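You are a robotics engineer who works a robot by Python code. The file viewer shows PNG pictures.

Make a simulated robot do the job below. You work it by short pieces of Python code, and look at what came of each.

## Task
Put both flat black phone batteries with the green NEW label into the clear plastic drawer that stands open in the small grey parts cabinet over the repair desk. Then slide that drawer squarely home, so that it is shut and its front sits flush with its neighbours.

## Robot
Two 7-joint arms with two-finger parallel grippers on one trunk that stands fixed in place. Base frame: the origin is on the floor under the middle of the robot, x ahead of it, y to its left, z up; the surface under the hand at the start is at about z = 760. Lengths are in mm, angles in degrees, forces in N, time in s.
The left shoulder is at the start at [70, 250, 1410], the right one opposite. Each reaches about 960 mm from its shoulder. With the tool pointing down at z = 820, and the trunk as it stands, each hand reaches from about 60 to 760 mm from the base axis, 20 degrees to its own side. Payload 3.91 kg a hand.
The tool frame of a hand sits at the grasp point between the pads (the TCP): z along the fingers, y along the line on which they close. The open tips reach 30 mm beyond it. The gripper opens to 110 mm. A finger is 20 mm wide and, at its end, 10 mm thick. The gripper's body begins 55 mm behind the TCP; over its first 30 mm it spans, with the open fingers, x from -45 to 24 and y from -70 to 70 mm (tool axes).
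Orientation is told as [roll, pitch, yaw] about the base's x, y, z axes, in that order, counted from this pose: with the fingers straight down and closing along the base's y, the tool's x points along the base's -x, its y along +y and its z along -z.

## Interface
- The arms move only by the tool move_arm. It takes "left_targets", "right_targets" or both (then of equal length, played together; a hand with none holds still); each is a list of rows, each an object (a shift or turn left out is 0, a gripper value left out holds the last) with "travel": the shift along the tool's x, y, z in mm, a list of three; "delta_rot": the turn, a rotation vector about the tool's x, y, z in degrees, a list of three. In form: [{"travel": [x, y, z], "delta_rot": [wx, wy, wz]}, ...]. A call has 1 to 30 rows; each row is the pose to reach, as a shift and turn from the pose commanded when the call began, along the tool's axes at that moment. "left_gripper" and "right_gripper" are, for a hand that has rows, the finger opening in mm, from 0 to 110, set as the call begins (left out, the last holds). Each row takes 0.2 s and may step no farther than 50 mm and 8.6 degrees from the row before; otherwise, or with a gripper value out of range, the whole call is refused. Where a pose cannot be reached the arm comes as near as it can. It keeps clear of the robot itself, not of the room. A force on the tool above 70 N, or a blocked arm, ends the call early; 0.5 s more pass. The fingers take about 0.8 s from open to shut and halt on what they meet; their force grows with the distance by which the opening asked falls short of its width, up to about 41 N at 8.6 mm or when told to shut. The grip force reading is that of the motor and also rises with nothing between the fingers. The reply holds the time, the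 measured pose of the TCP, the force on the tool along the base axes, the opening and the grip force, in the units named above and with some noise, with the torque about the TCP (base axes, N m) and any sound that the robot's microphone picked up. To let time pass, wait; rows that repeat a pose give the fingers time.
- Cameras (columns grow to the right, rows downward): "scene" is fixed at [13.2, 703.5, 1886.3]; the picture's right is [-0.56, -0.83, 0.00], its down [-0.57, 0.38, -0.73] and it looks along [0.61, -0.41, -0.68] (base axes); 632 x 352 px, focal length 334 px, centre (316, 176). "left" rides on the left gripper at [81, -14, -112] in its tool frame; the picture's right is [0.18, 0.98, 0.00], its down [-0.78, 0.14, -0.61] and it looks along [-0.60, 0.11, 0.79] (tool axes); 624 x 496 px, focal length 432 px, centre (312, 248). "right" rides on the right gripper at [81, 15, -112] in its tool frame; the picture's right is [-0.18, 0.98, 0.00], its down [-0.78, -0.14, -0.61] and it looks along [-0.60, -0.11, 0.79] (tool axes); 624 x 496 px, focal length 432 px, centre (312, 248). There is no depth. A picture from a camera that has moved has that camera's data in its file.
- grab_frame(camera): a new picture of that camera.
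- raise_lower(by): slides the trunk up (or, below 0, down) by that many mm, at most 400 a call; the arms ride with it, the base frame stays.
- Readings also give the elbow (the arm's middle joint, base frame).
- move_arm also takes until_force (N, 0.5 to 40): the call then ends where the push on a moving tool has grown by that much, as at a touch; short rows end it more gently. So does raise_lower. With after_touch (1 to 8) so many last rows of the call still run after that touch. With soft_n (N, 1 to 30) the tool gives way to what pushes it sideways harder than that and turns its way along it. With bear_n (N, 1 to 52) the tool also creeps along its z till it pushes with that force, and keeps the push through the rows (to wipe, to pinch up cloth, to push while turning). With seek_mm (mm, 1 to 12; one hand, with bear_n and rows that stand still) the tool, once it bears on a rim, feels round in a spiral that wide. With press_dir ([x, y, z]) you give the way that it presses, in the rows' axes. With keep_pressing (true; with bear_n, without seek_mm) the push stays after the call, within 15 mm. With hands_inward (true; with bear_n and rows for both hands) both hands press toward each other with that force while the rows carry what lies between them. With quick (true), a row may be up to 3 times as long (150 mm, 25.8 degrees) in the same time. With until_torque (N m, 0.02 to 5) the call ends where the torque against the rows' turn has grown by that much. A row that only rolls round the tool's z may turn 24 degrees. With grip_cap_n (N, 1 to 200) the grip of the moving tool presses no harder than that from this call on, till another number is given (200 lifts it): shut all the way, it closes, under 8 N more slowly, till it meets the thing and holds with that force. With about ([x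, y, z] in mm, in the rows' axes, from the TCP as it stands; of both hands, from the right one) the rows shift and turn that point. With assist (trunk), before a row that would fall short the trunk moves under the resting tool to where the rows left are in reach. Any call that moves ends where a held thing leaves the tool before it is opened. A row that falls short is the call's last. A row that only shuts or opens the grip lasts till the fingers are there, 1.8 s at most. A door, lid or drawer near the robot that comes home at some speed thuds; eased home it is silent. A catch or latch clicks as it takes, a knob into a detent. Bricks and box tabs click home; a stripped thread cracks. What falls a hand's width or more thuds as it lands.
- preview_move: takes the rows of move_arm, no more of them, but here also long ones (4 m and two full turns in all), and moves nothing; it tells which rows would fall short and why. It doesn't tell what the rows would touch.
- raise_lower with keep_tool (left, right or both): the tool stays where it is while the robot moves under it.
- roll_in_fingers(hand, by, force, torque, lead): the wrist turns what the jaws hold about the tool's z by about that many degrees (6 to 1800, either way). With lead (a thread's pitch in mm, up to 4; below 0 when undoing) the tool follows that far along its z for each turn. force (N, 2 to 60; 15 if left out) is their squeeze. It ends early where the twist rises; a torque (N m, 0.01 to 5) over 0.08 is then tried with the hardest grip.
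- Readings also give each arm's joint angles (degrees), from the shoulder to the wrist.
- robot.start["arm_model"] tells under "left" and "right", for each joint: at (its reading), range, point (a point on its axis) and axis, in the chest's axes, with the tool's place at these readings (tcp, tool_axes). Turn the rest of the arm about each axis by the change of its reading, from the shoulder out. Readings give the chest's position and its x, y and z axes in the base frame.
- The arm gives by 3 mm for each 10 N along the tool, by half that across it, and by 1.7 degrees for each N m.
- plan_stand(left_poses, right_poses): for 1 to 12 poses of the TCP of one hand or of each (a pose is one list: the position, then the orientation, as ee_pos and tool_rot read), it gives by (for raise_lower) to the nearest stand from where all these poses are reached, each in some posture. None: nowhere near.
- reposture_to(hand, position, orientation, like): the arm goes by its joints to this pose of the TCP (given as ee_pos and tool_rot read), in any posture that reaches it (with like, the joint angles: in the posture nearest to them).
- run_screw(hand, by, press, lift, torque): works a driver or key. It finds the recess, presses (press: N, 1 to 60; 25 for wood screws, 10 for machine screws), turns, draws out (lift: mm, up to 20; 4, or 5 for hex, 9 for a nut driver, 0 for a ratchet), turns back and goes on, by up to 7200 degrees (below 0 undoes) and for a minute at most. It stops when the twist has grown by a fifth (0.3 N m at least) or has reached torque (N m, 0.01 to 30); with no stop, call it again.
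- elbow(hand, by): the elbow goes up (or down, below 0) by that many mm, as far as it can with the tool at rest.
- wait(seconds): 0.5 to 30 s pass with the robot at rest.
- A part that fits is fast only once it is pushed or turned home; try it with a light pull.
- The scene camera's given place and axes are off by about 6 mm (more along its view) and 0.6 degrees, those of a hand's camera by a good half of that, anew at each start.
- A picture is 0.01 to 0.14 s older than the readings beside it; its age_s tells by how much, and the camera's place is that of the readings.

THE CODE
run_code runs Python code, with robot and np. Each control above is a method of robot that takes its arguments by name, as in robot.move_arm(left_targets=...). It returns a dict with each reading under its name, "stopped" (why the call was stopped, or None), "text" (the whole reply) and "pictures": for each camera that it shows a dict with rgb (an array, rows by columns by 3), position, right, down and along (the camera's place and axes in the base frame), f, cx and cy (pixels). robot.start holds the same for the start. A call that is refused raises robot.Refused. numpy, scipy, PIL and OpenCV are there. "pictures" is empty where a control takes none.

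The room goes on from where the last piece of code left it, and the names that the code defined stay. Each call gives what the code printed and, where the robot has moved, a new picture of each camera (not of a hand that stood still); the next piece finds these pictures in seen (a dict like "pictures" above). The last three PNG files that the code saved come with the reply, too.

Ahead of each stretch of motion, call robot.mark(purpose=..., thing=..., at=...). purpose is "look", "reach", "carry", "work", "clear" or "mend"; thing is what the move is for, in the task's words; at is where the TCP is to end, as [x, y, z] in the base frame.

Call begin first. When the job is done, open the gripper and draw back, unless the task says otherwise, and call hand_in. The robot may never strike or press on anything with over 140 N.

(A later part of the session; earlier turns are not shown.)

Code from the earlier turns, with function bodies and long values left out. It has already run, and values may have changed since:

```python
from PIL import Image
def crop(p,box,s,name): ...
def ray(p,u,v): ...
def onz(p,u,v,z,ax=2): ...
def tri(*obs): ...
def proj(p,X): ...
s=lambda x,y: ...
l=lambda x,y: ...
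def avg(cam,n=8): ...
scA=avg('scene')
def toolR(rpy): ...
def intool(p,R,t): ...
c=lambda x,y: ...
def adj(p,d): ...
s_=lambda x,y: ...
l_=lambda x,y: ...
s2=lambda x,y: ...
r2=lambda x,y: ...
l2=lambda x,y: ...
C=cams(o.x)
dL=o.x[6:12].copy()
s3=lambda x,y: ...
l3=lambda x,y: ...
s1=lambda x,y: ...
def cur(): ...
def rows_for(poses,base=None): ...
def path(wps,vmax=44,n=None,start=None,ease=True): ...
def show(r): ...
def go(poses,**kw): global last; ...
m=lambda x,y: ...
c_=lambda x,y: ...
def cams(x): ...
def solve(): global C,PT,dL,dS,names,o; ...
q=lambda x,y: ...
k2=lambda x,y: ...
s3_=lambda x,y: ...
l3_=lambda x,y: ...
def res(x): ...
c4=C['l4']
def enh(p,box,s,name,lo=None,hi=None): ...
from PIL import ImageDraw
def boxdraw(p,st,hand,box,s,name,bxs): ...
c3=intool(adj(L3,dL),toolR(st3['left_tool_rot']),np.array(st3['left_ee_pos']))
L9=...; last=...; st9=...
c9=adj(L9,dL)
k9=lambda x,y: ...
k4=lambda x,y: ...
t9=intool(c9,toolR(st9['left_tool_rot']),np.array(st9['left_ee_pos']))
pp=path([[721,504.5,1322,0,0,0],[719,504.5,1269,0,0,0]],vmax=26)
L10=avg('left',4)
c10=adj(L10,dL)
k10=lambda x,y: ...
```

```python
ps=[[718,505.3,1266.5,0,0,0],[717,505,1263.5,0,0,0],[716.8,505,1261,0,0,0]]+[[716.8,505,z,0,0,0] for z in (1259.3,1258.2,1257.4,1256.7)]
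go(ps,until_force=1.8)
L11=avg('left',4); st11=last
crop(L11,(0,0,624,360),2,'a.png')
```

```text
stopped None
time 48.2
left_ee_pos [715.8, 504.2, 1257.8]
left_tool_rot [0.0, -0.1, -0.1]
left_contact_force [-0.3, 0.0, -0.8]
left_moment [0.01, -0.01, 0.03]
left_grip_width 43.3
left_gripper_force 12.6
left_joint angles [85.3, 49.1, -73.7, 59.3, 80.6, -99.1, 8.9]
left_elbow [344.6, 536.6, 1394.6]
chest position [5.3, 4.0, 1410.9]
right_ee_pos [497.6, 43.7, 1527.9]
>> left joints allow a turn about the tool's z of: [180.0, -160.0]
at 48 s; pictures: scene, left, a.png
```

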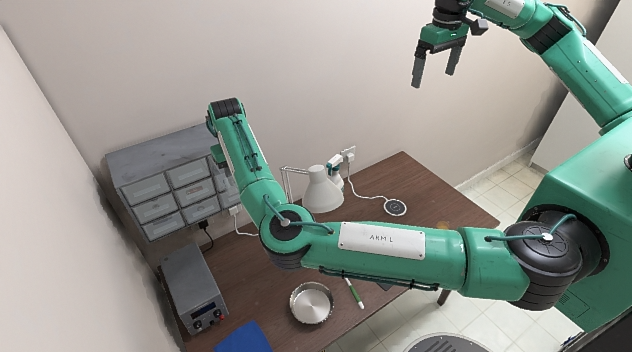

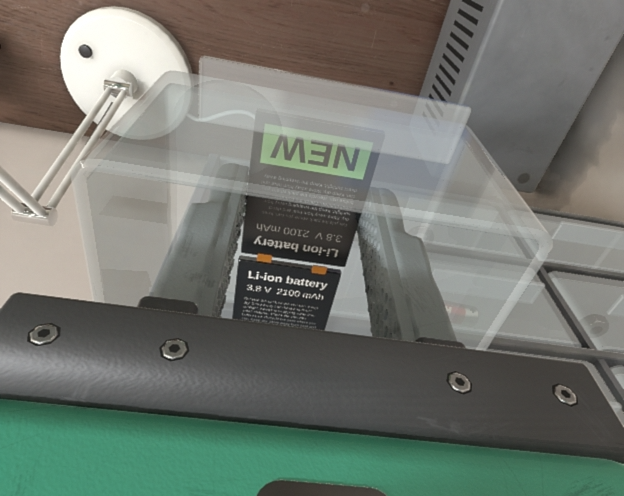

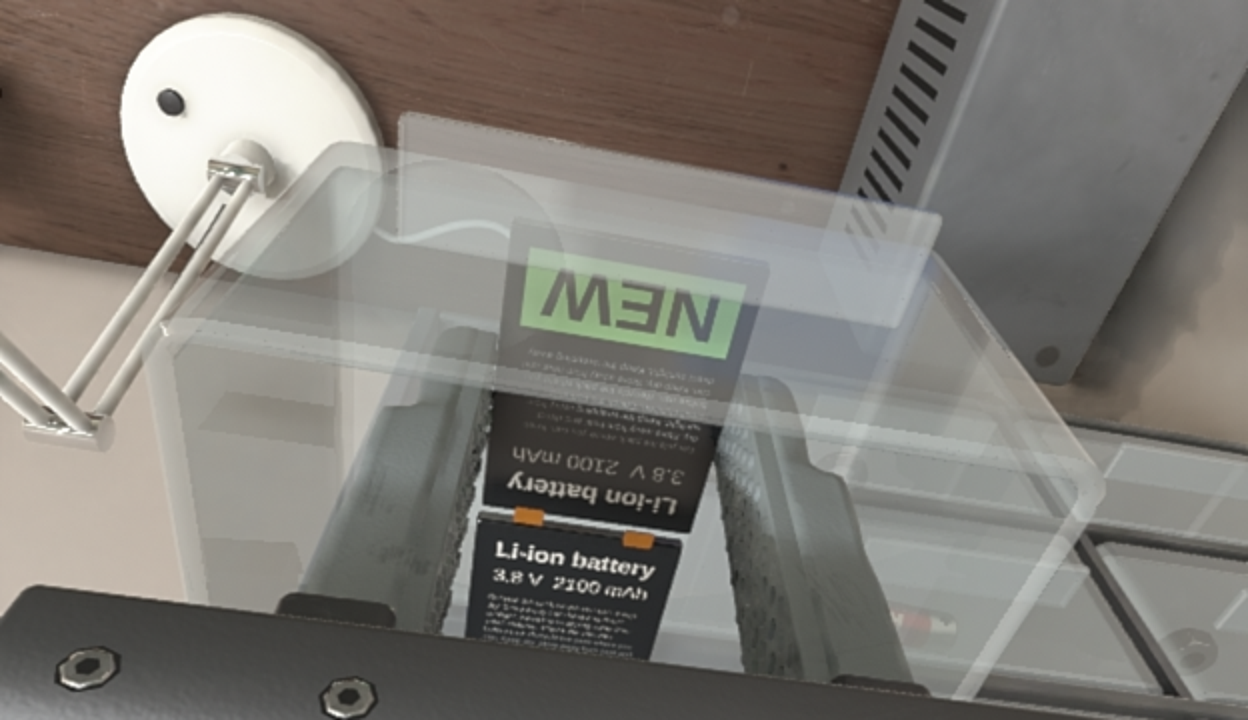

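```python
robot.mark(purpose="clear",thing="second phone battery, now in the drawer",at=[712,504,1325])
last=robot.move_arm(left_targets=[{'travel':[0,0,0]}],left_gripper=53); show(last)
if last['left_grip_width']>50:
    robot.mark(purpose="reach",thing="front of the open clear drawer",at=[642,504,1274])
    pp=path([[715.5,504.3,1290,0,0,0],[708,504.4,1330,0,0,0],[680,504.5,1342,0,0,0],[648,504.5,1328,0,0,0],[639,504.5,1300,0,0,0],[641,504.5,1274,0,0,0]],vmax=24); print(pp[:,:3].round())
    go(pp)
    L12=avg('left',5); st12=last; S12=avg('scene',5)
    crop(L12,(0,0,624,360),2,'a.png'); crop(S12,(170,90,290,220),8,'b.png')
```

```text
stopped None
time 48.8
left_ee_pos [716.2, 504.0, 1257.5]
left_tool_rot [0.0, 0.0, -0.1]
left_contact_force [0.5, -1.0, 0.0]
left_moment [-0.01, 0.0, 0.01]
left_grip_width 53.4
left_gripper_force 0.1
left_joint angles [85.3, 49.0, -73.7, 59.1, 80.6, -99.1, 8.8]
left_elbow [348.1, 539.3, 1393.0]
chest position [5.2, 3.8, 1410.9]
right_ee_pos [497.7, 43.5, 1527.9]
>> left joints allow a turn about the tool's z of: [180.0, -160.0]
[[ 716.  504. 1263.]
 [ 716.  504. 1277.]
 [ 715.  504. 1300.]
 [ 711.  504. 1322.]
 [ 697.  504. 1338.]
 [ 675.  504. 1342.]
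 [ 655.  504. 1334.]
 [ 642.  504. 1316.]
 [ 639.  504. 1294.]
 [ 640.  504. 1280.]
 [ 641.  504. 1274.]]
stopped None
time 51.3
left_ee_pos [641.8, 504.6, 1272.7]
left_tool_rot [-0.1, 0.0, -0.1]
left_contact_force [-0.6, -0.2, 0.3]
left_moment [-0.02, 0.04, 0.02]
left_grip_width 53.4
left_gripper_force 0.2
left_joint angles [83.2, 60.4, -71.3, 78.5, 84.0, -101.7, 16.8]
left_elbow [280.6, 586.6, 1392.1]
chest position [5.8, 2.2, 1410.5]
right_ee_pos [497.6, 43.7, 1527.9]
>> left joints allow a turn about the tool's z of: [180.0, -150.0]
at 51 s; pictures: scene, left, a.png, b.png
```

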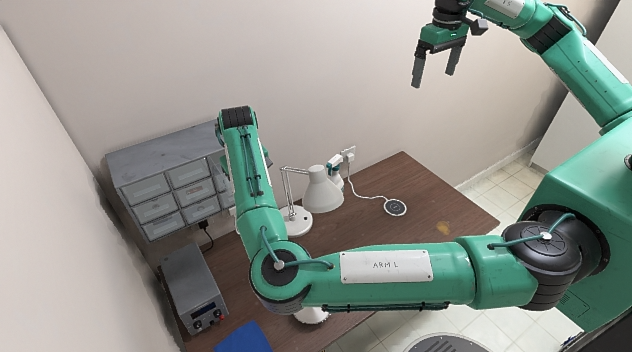

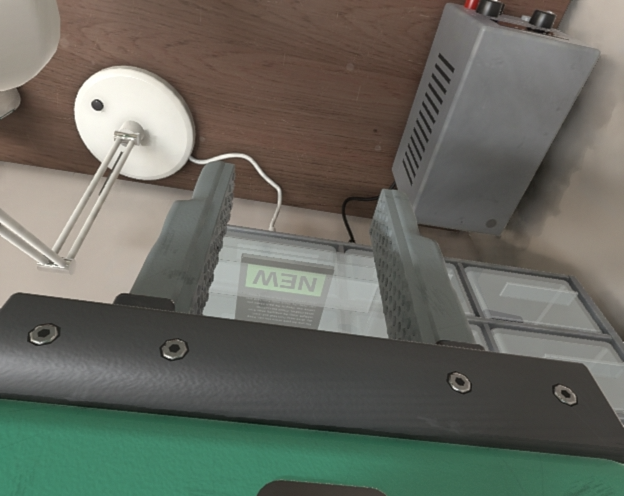

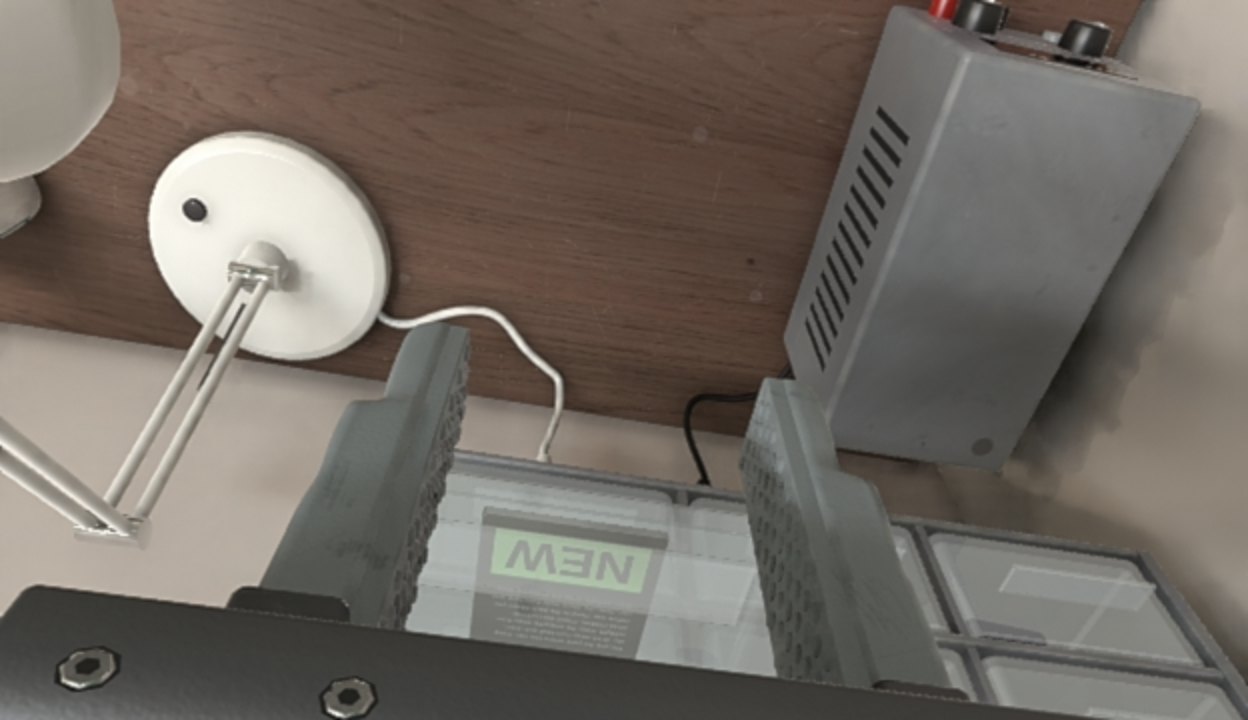

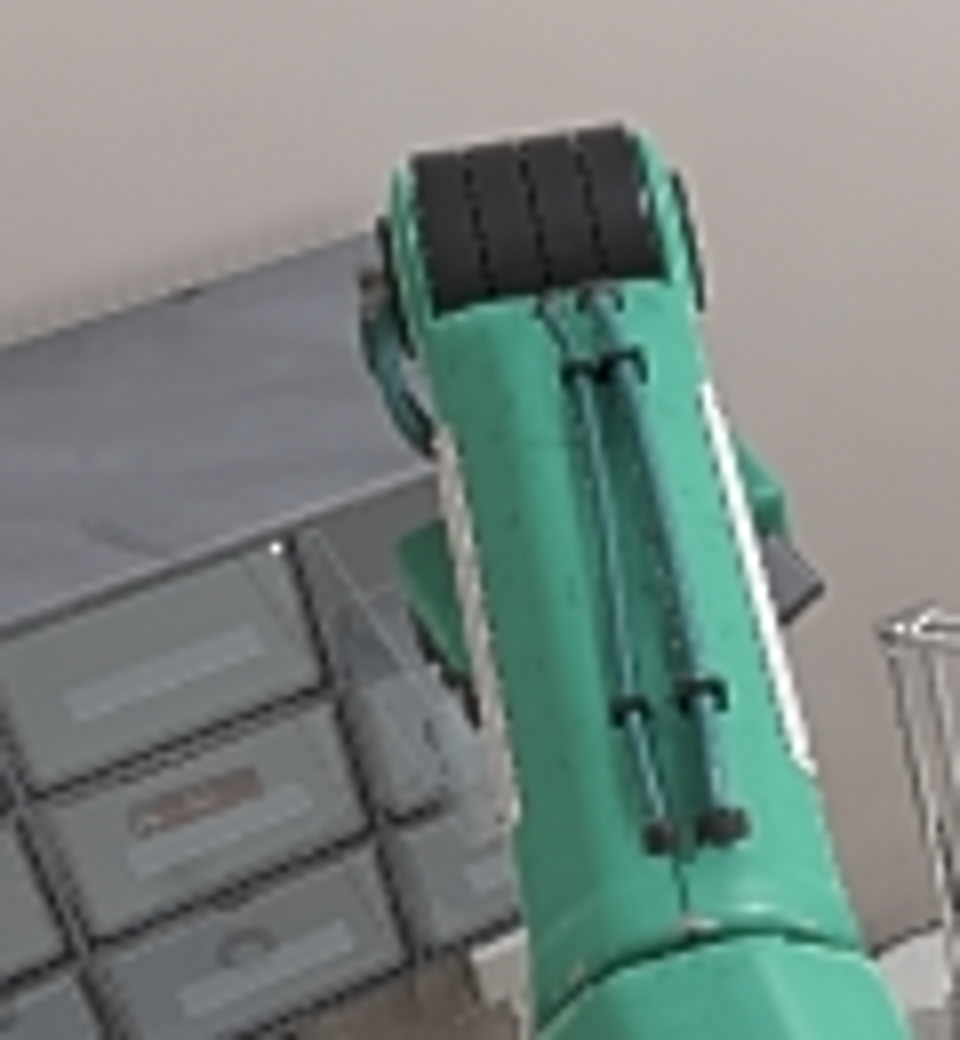

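```python
robot.mark(purpose="work",thing="slide the clear drawer squarely home",at=[765,504,1273])
xs=list(np.linspace(645,755,23))+[758.5,761.5,764,766,768,770,772]
go([[x,504,1273,0,0,0] for x in xs],left_gripper=38,until_force=7)
L13=avg('left',5); st13=last; S13=avg('scene',5)
crop(L13,(0,0,624,360),2,'a.png'); crop(S13,(170,90,290,220),8,'b.png')
```

```text
stopped stopped in row 29 (left hand): the force on the tool changed by as much as was asked; the commanded pose now lies on the row's line, as far along as the tool got
time 57.6
left_ee_pos [762.8, 503.8, 1271.8]
left_tool_rot [0.1, 0.3, -0.1]
left_contact_force [-3.2, 0.0, 0.5]
left_moment [-0.04, 0.05, 0.05]
left_grip_width 38.0
left_gripper_force 0.2
left_joint angles [89.0, 39.2, -74.4, 41.1, 77.9, -99.2, 0.8]
left_elbow [391.5, 488.3, 1413.2]
chest position [5.4, 1.7, 1410.6]
right_ee_pos [497.3, 43.6, 1527.9]
>> left joints allow a turn about the tool's z of: [170.0, -170.0]
>> heard: click
>> stopped in row 29 (left hand): the force on the tool changed by as much as was asked; the commanded pose now lies on the row's line, as far along as the tool got
at 58 s; pictures: scene, left, a.png, b.png
```

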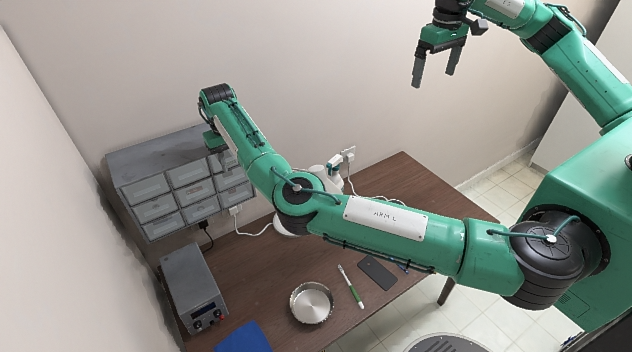

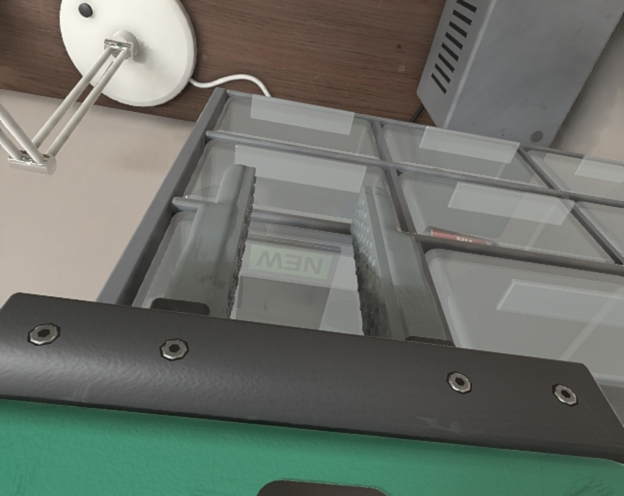

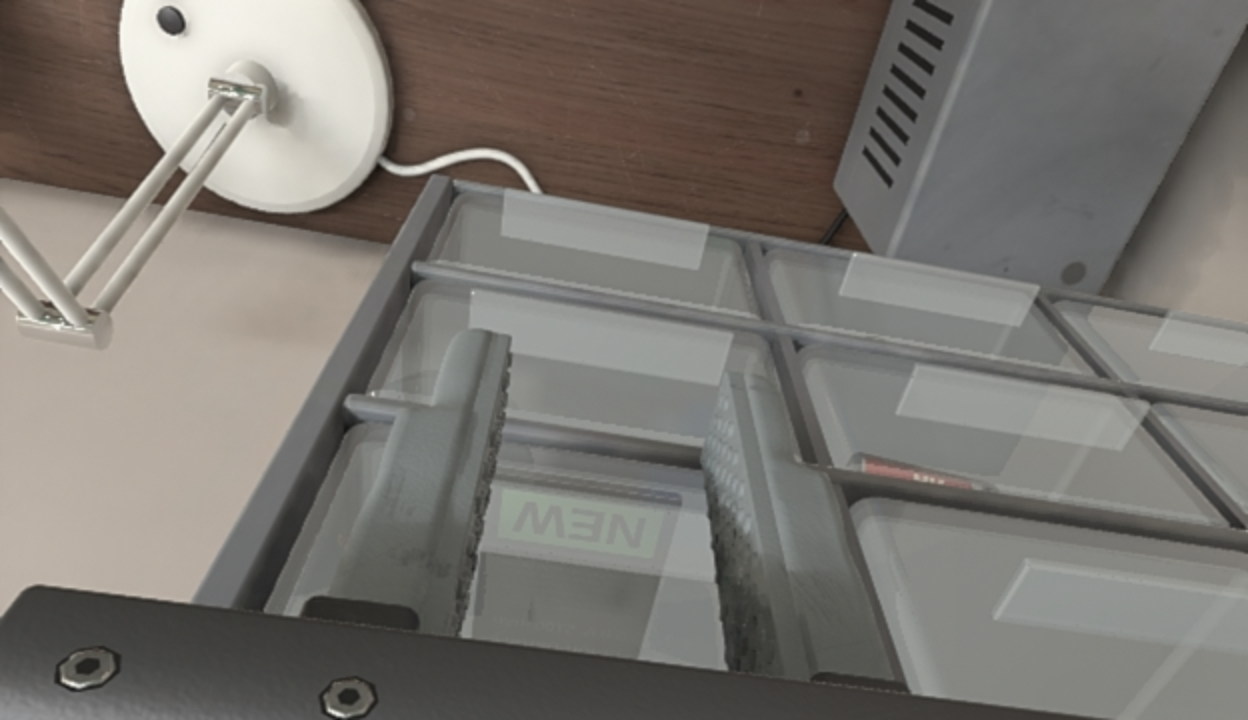

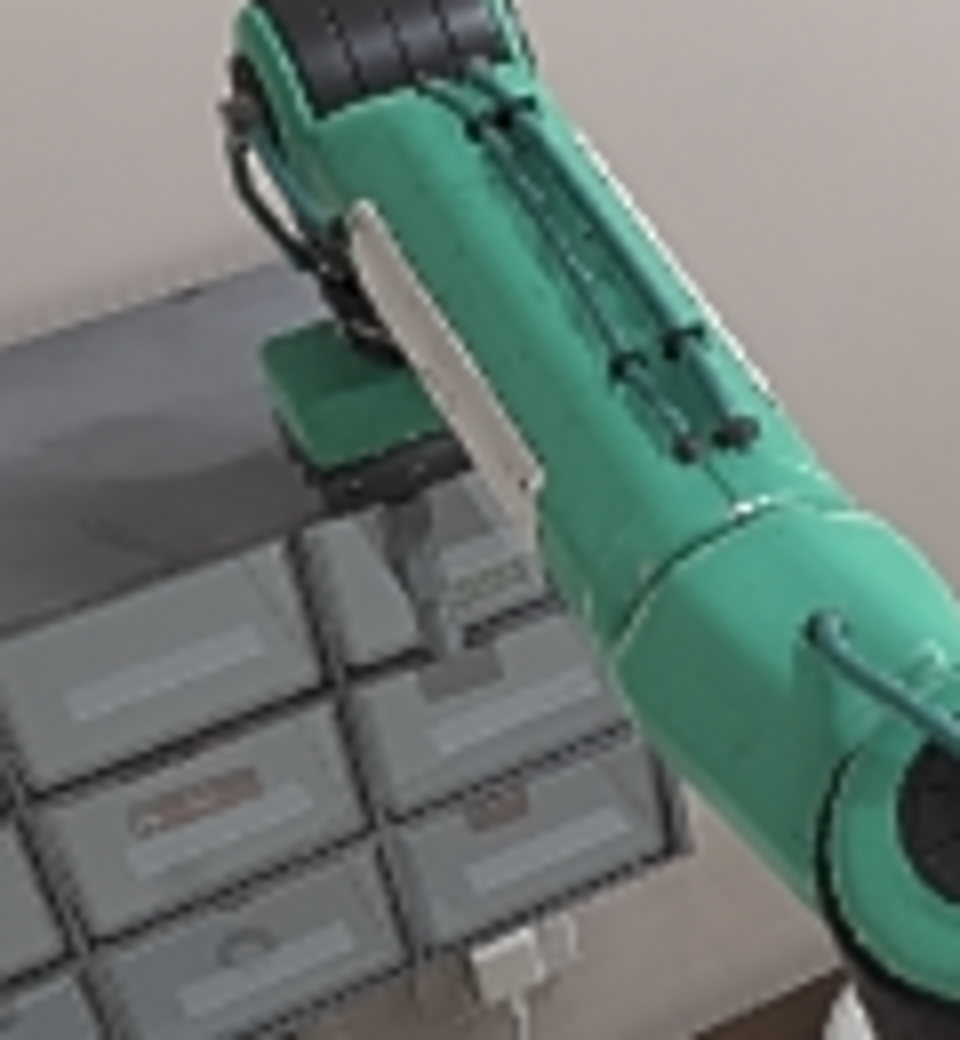

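```python
c13=adj(L13,dL)
from scipy.ndimage import map_coordinates
def ortho(p,z,x0,x1,y0,y1,s,name,lo=60,hi=170):
    X,Y=np.meshgrid(np.arange(x1,x0,-1/s),np.arange(y1,y0,-1/s),indexing='ij')
    D=np.stack([X,Y,np.full_like(X,z)],-1)-p['position']; zz=D@p['along']
    u=p['cx']+p['f']*(D@p['right'])/zz-.5; v=p['cy']+p['f']*(D@p['down'])/zz-.5
    a=np.stack([map_coordinates(np.asarray(p['rgb'],float)[...,i],[v,u],order=3) for i in range(3)],-1)
    im=Image.fromarray((np.clip((a-lo)/(hi-lo),0,1)*255).astype(np.uint8)); d=ImageDraw.Draw(im)
    for x in range(int(x0),int(x1),5):
        d.line([(0,(x1-x)*s),(14,(x1-x)*s)],fill='red'); d.text((16,(x1-x)*s-5),str(x),fill='red')
    im.save(name)
ortho(c13,1257.5,755,810,435,690,6,'a.png'); ortho(c13,1223,765,820,435,690,6,'b.png')
```

```text
at 58 s; pictures: a.png, b.png
```

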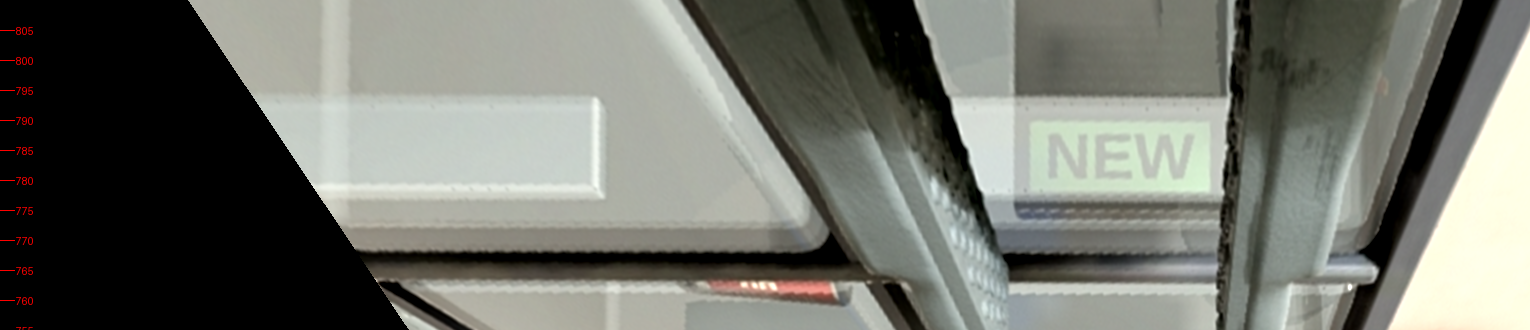

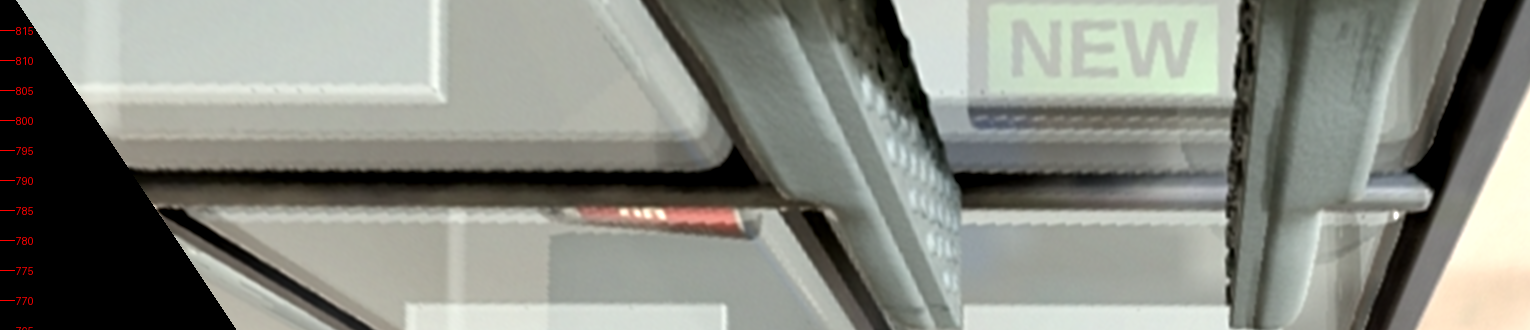

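```python
robot.mark(purpose="clear",thing="the shut drawer",at=[620,495,1410])
go(path([[735,503.5,1283,0,0,0],[620,495,1410,0,0,0]],vmax=36),left_gripper=110,grip_cap_n=200)
L14=avg('left',6); S14=avg('scene',6); c14=adj(L14,dL)
crop(L14,(150,160,624,360),3,'a.png'); ortho(c14,1257.5,735,830,435,690,6,'b.png')
im=np.concatenate([scA['rgb'][100:352,90:350],S14['rgb'][100:352,90:350]],1); crop({'rgb':im},(0,0,520,252),3,'c.png')
```

```text
stopped None
time 60.3
left_ee_pos [618.2, 495.1, 1409.5]
left_tool_rot [0.0, -0.1, 0.2]
left_contact_force [-0.2, 0.1, 0.5]
left_moment [0.01, -0.02, 0.04]
left_grip_width 110.1
left_gripper_force 0.1
left_joint angles [104.0, 59.9, -81.6, 78.0, 92.6, -111.2, 19.4]
left_elbow [280.4, 587.5, 1466.2]
chest position [5.7, 2.1, 1410.4]
right_ee_pos [497.7, 43.6, 1527.9]
>> left joints allow a turn about the tool's z of: [190.0, -150.0]
at 60 s; pictures: scene, left, a.png, b.png, c.png
```

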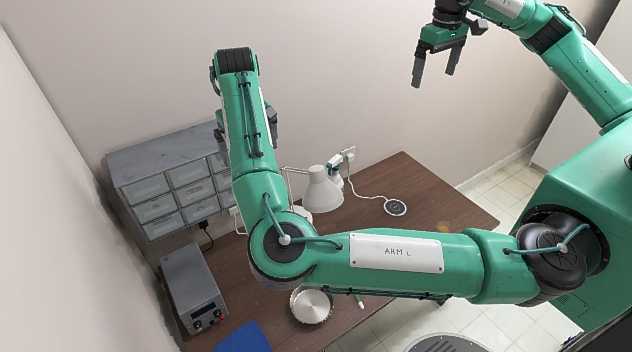

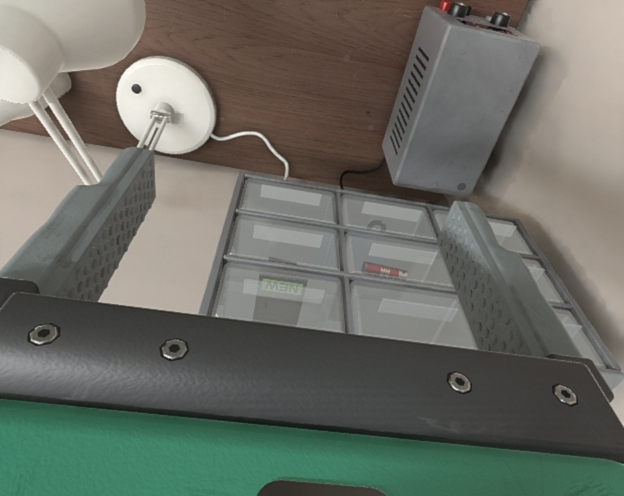

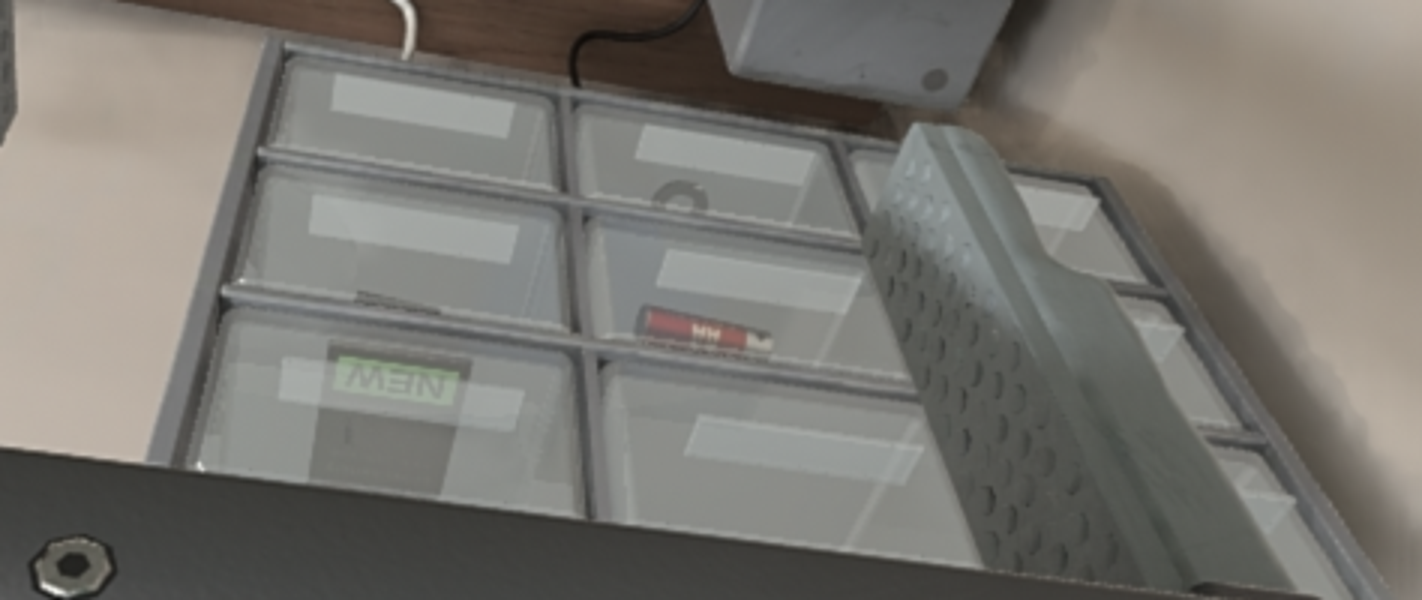

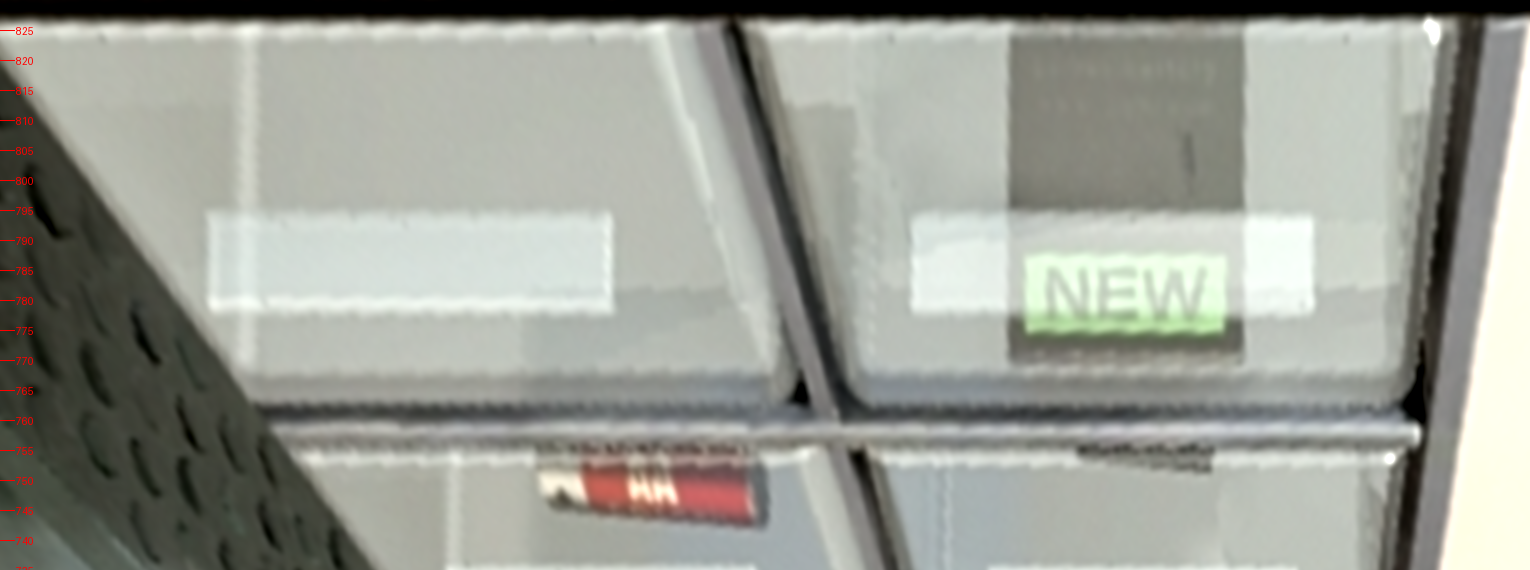

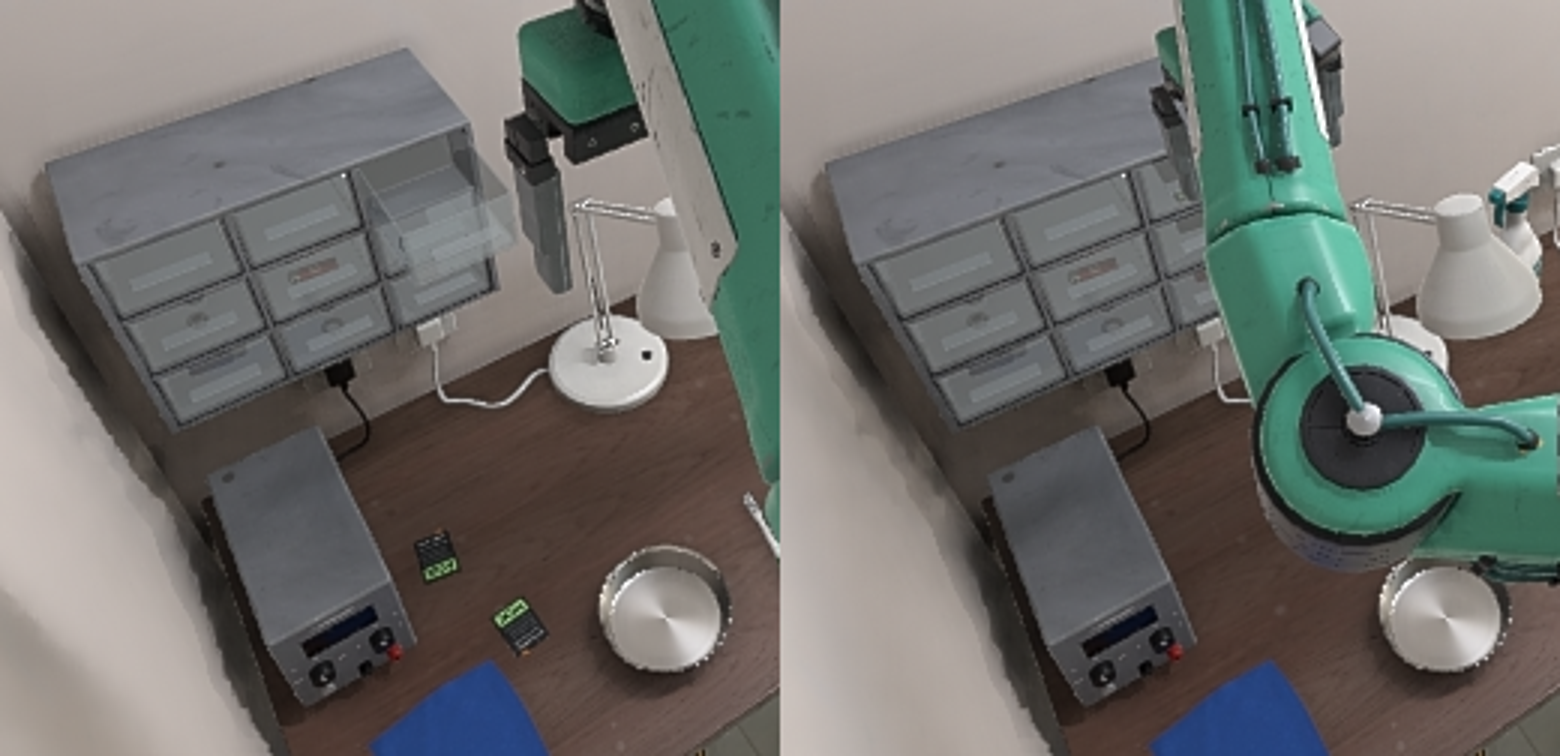

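Request:
hand_in()

```text
Handed in.
```

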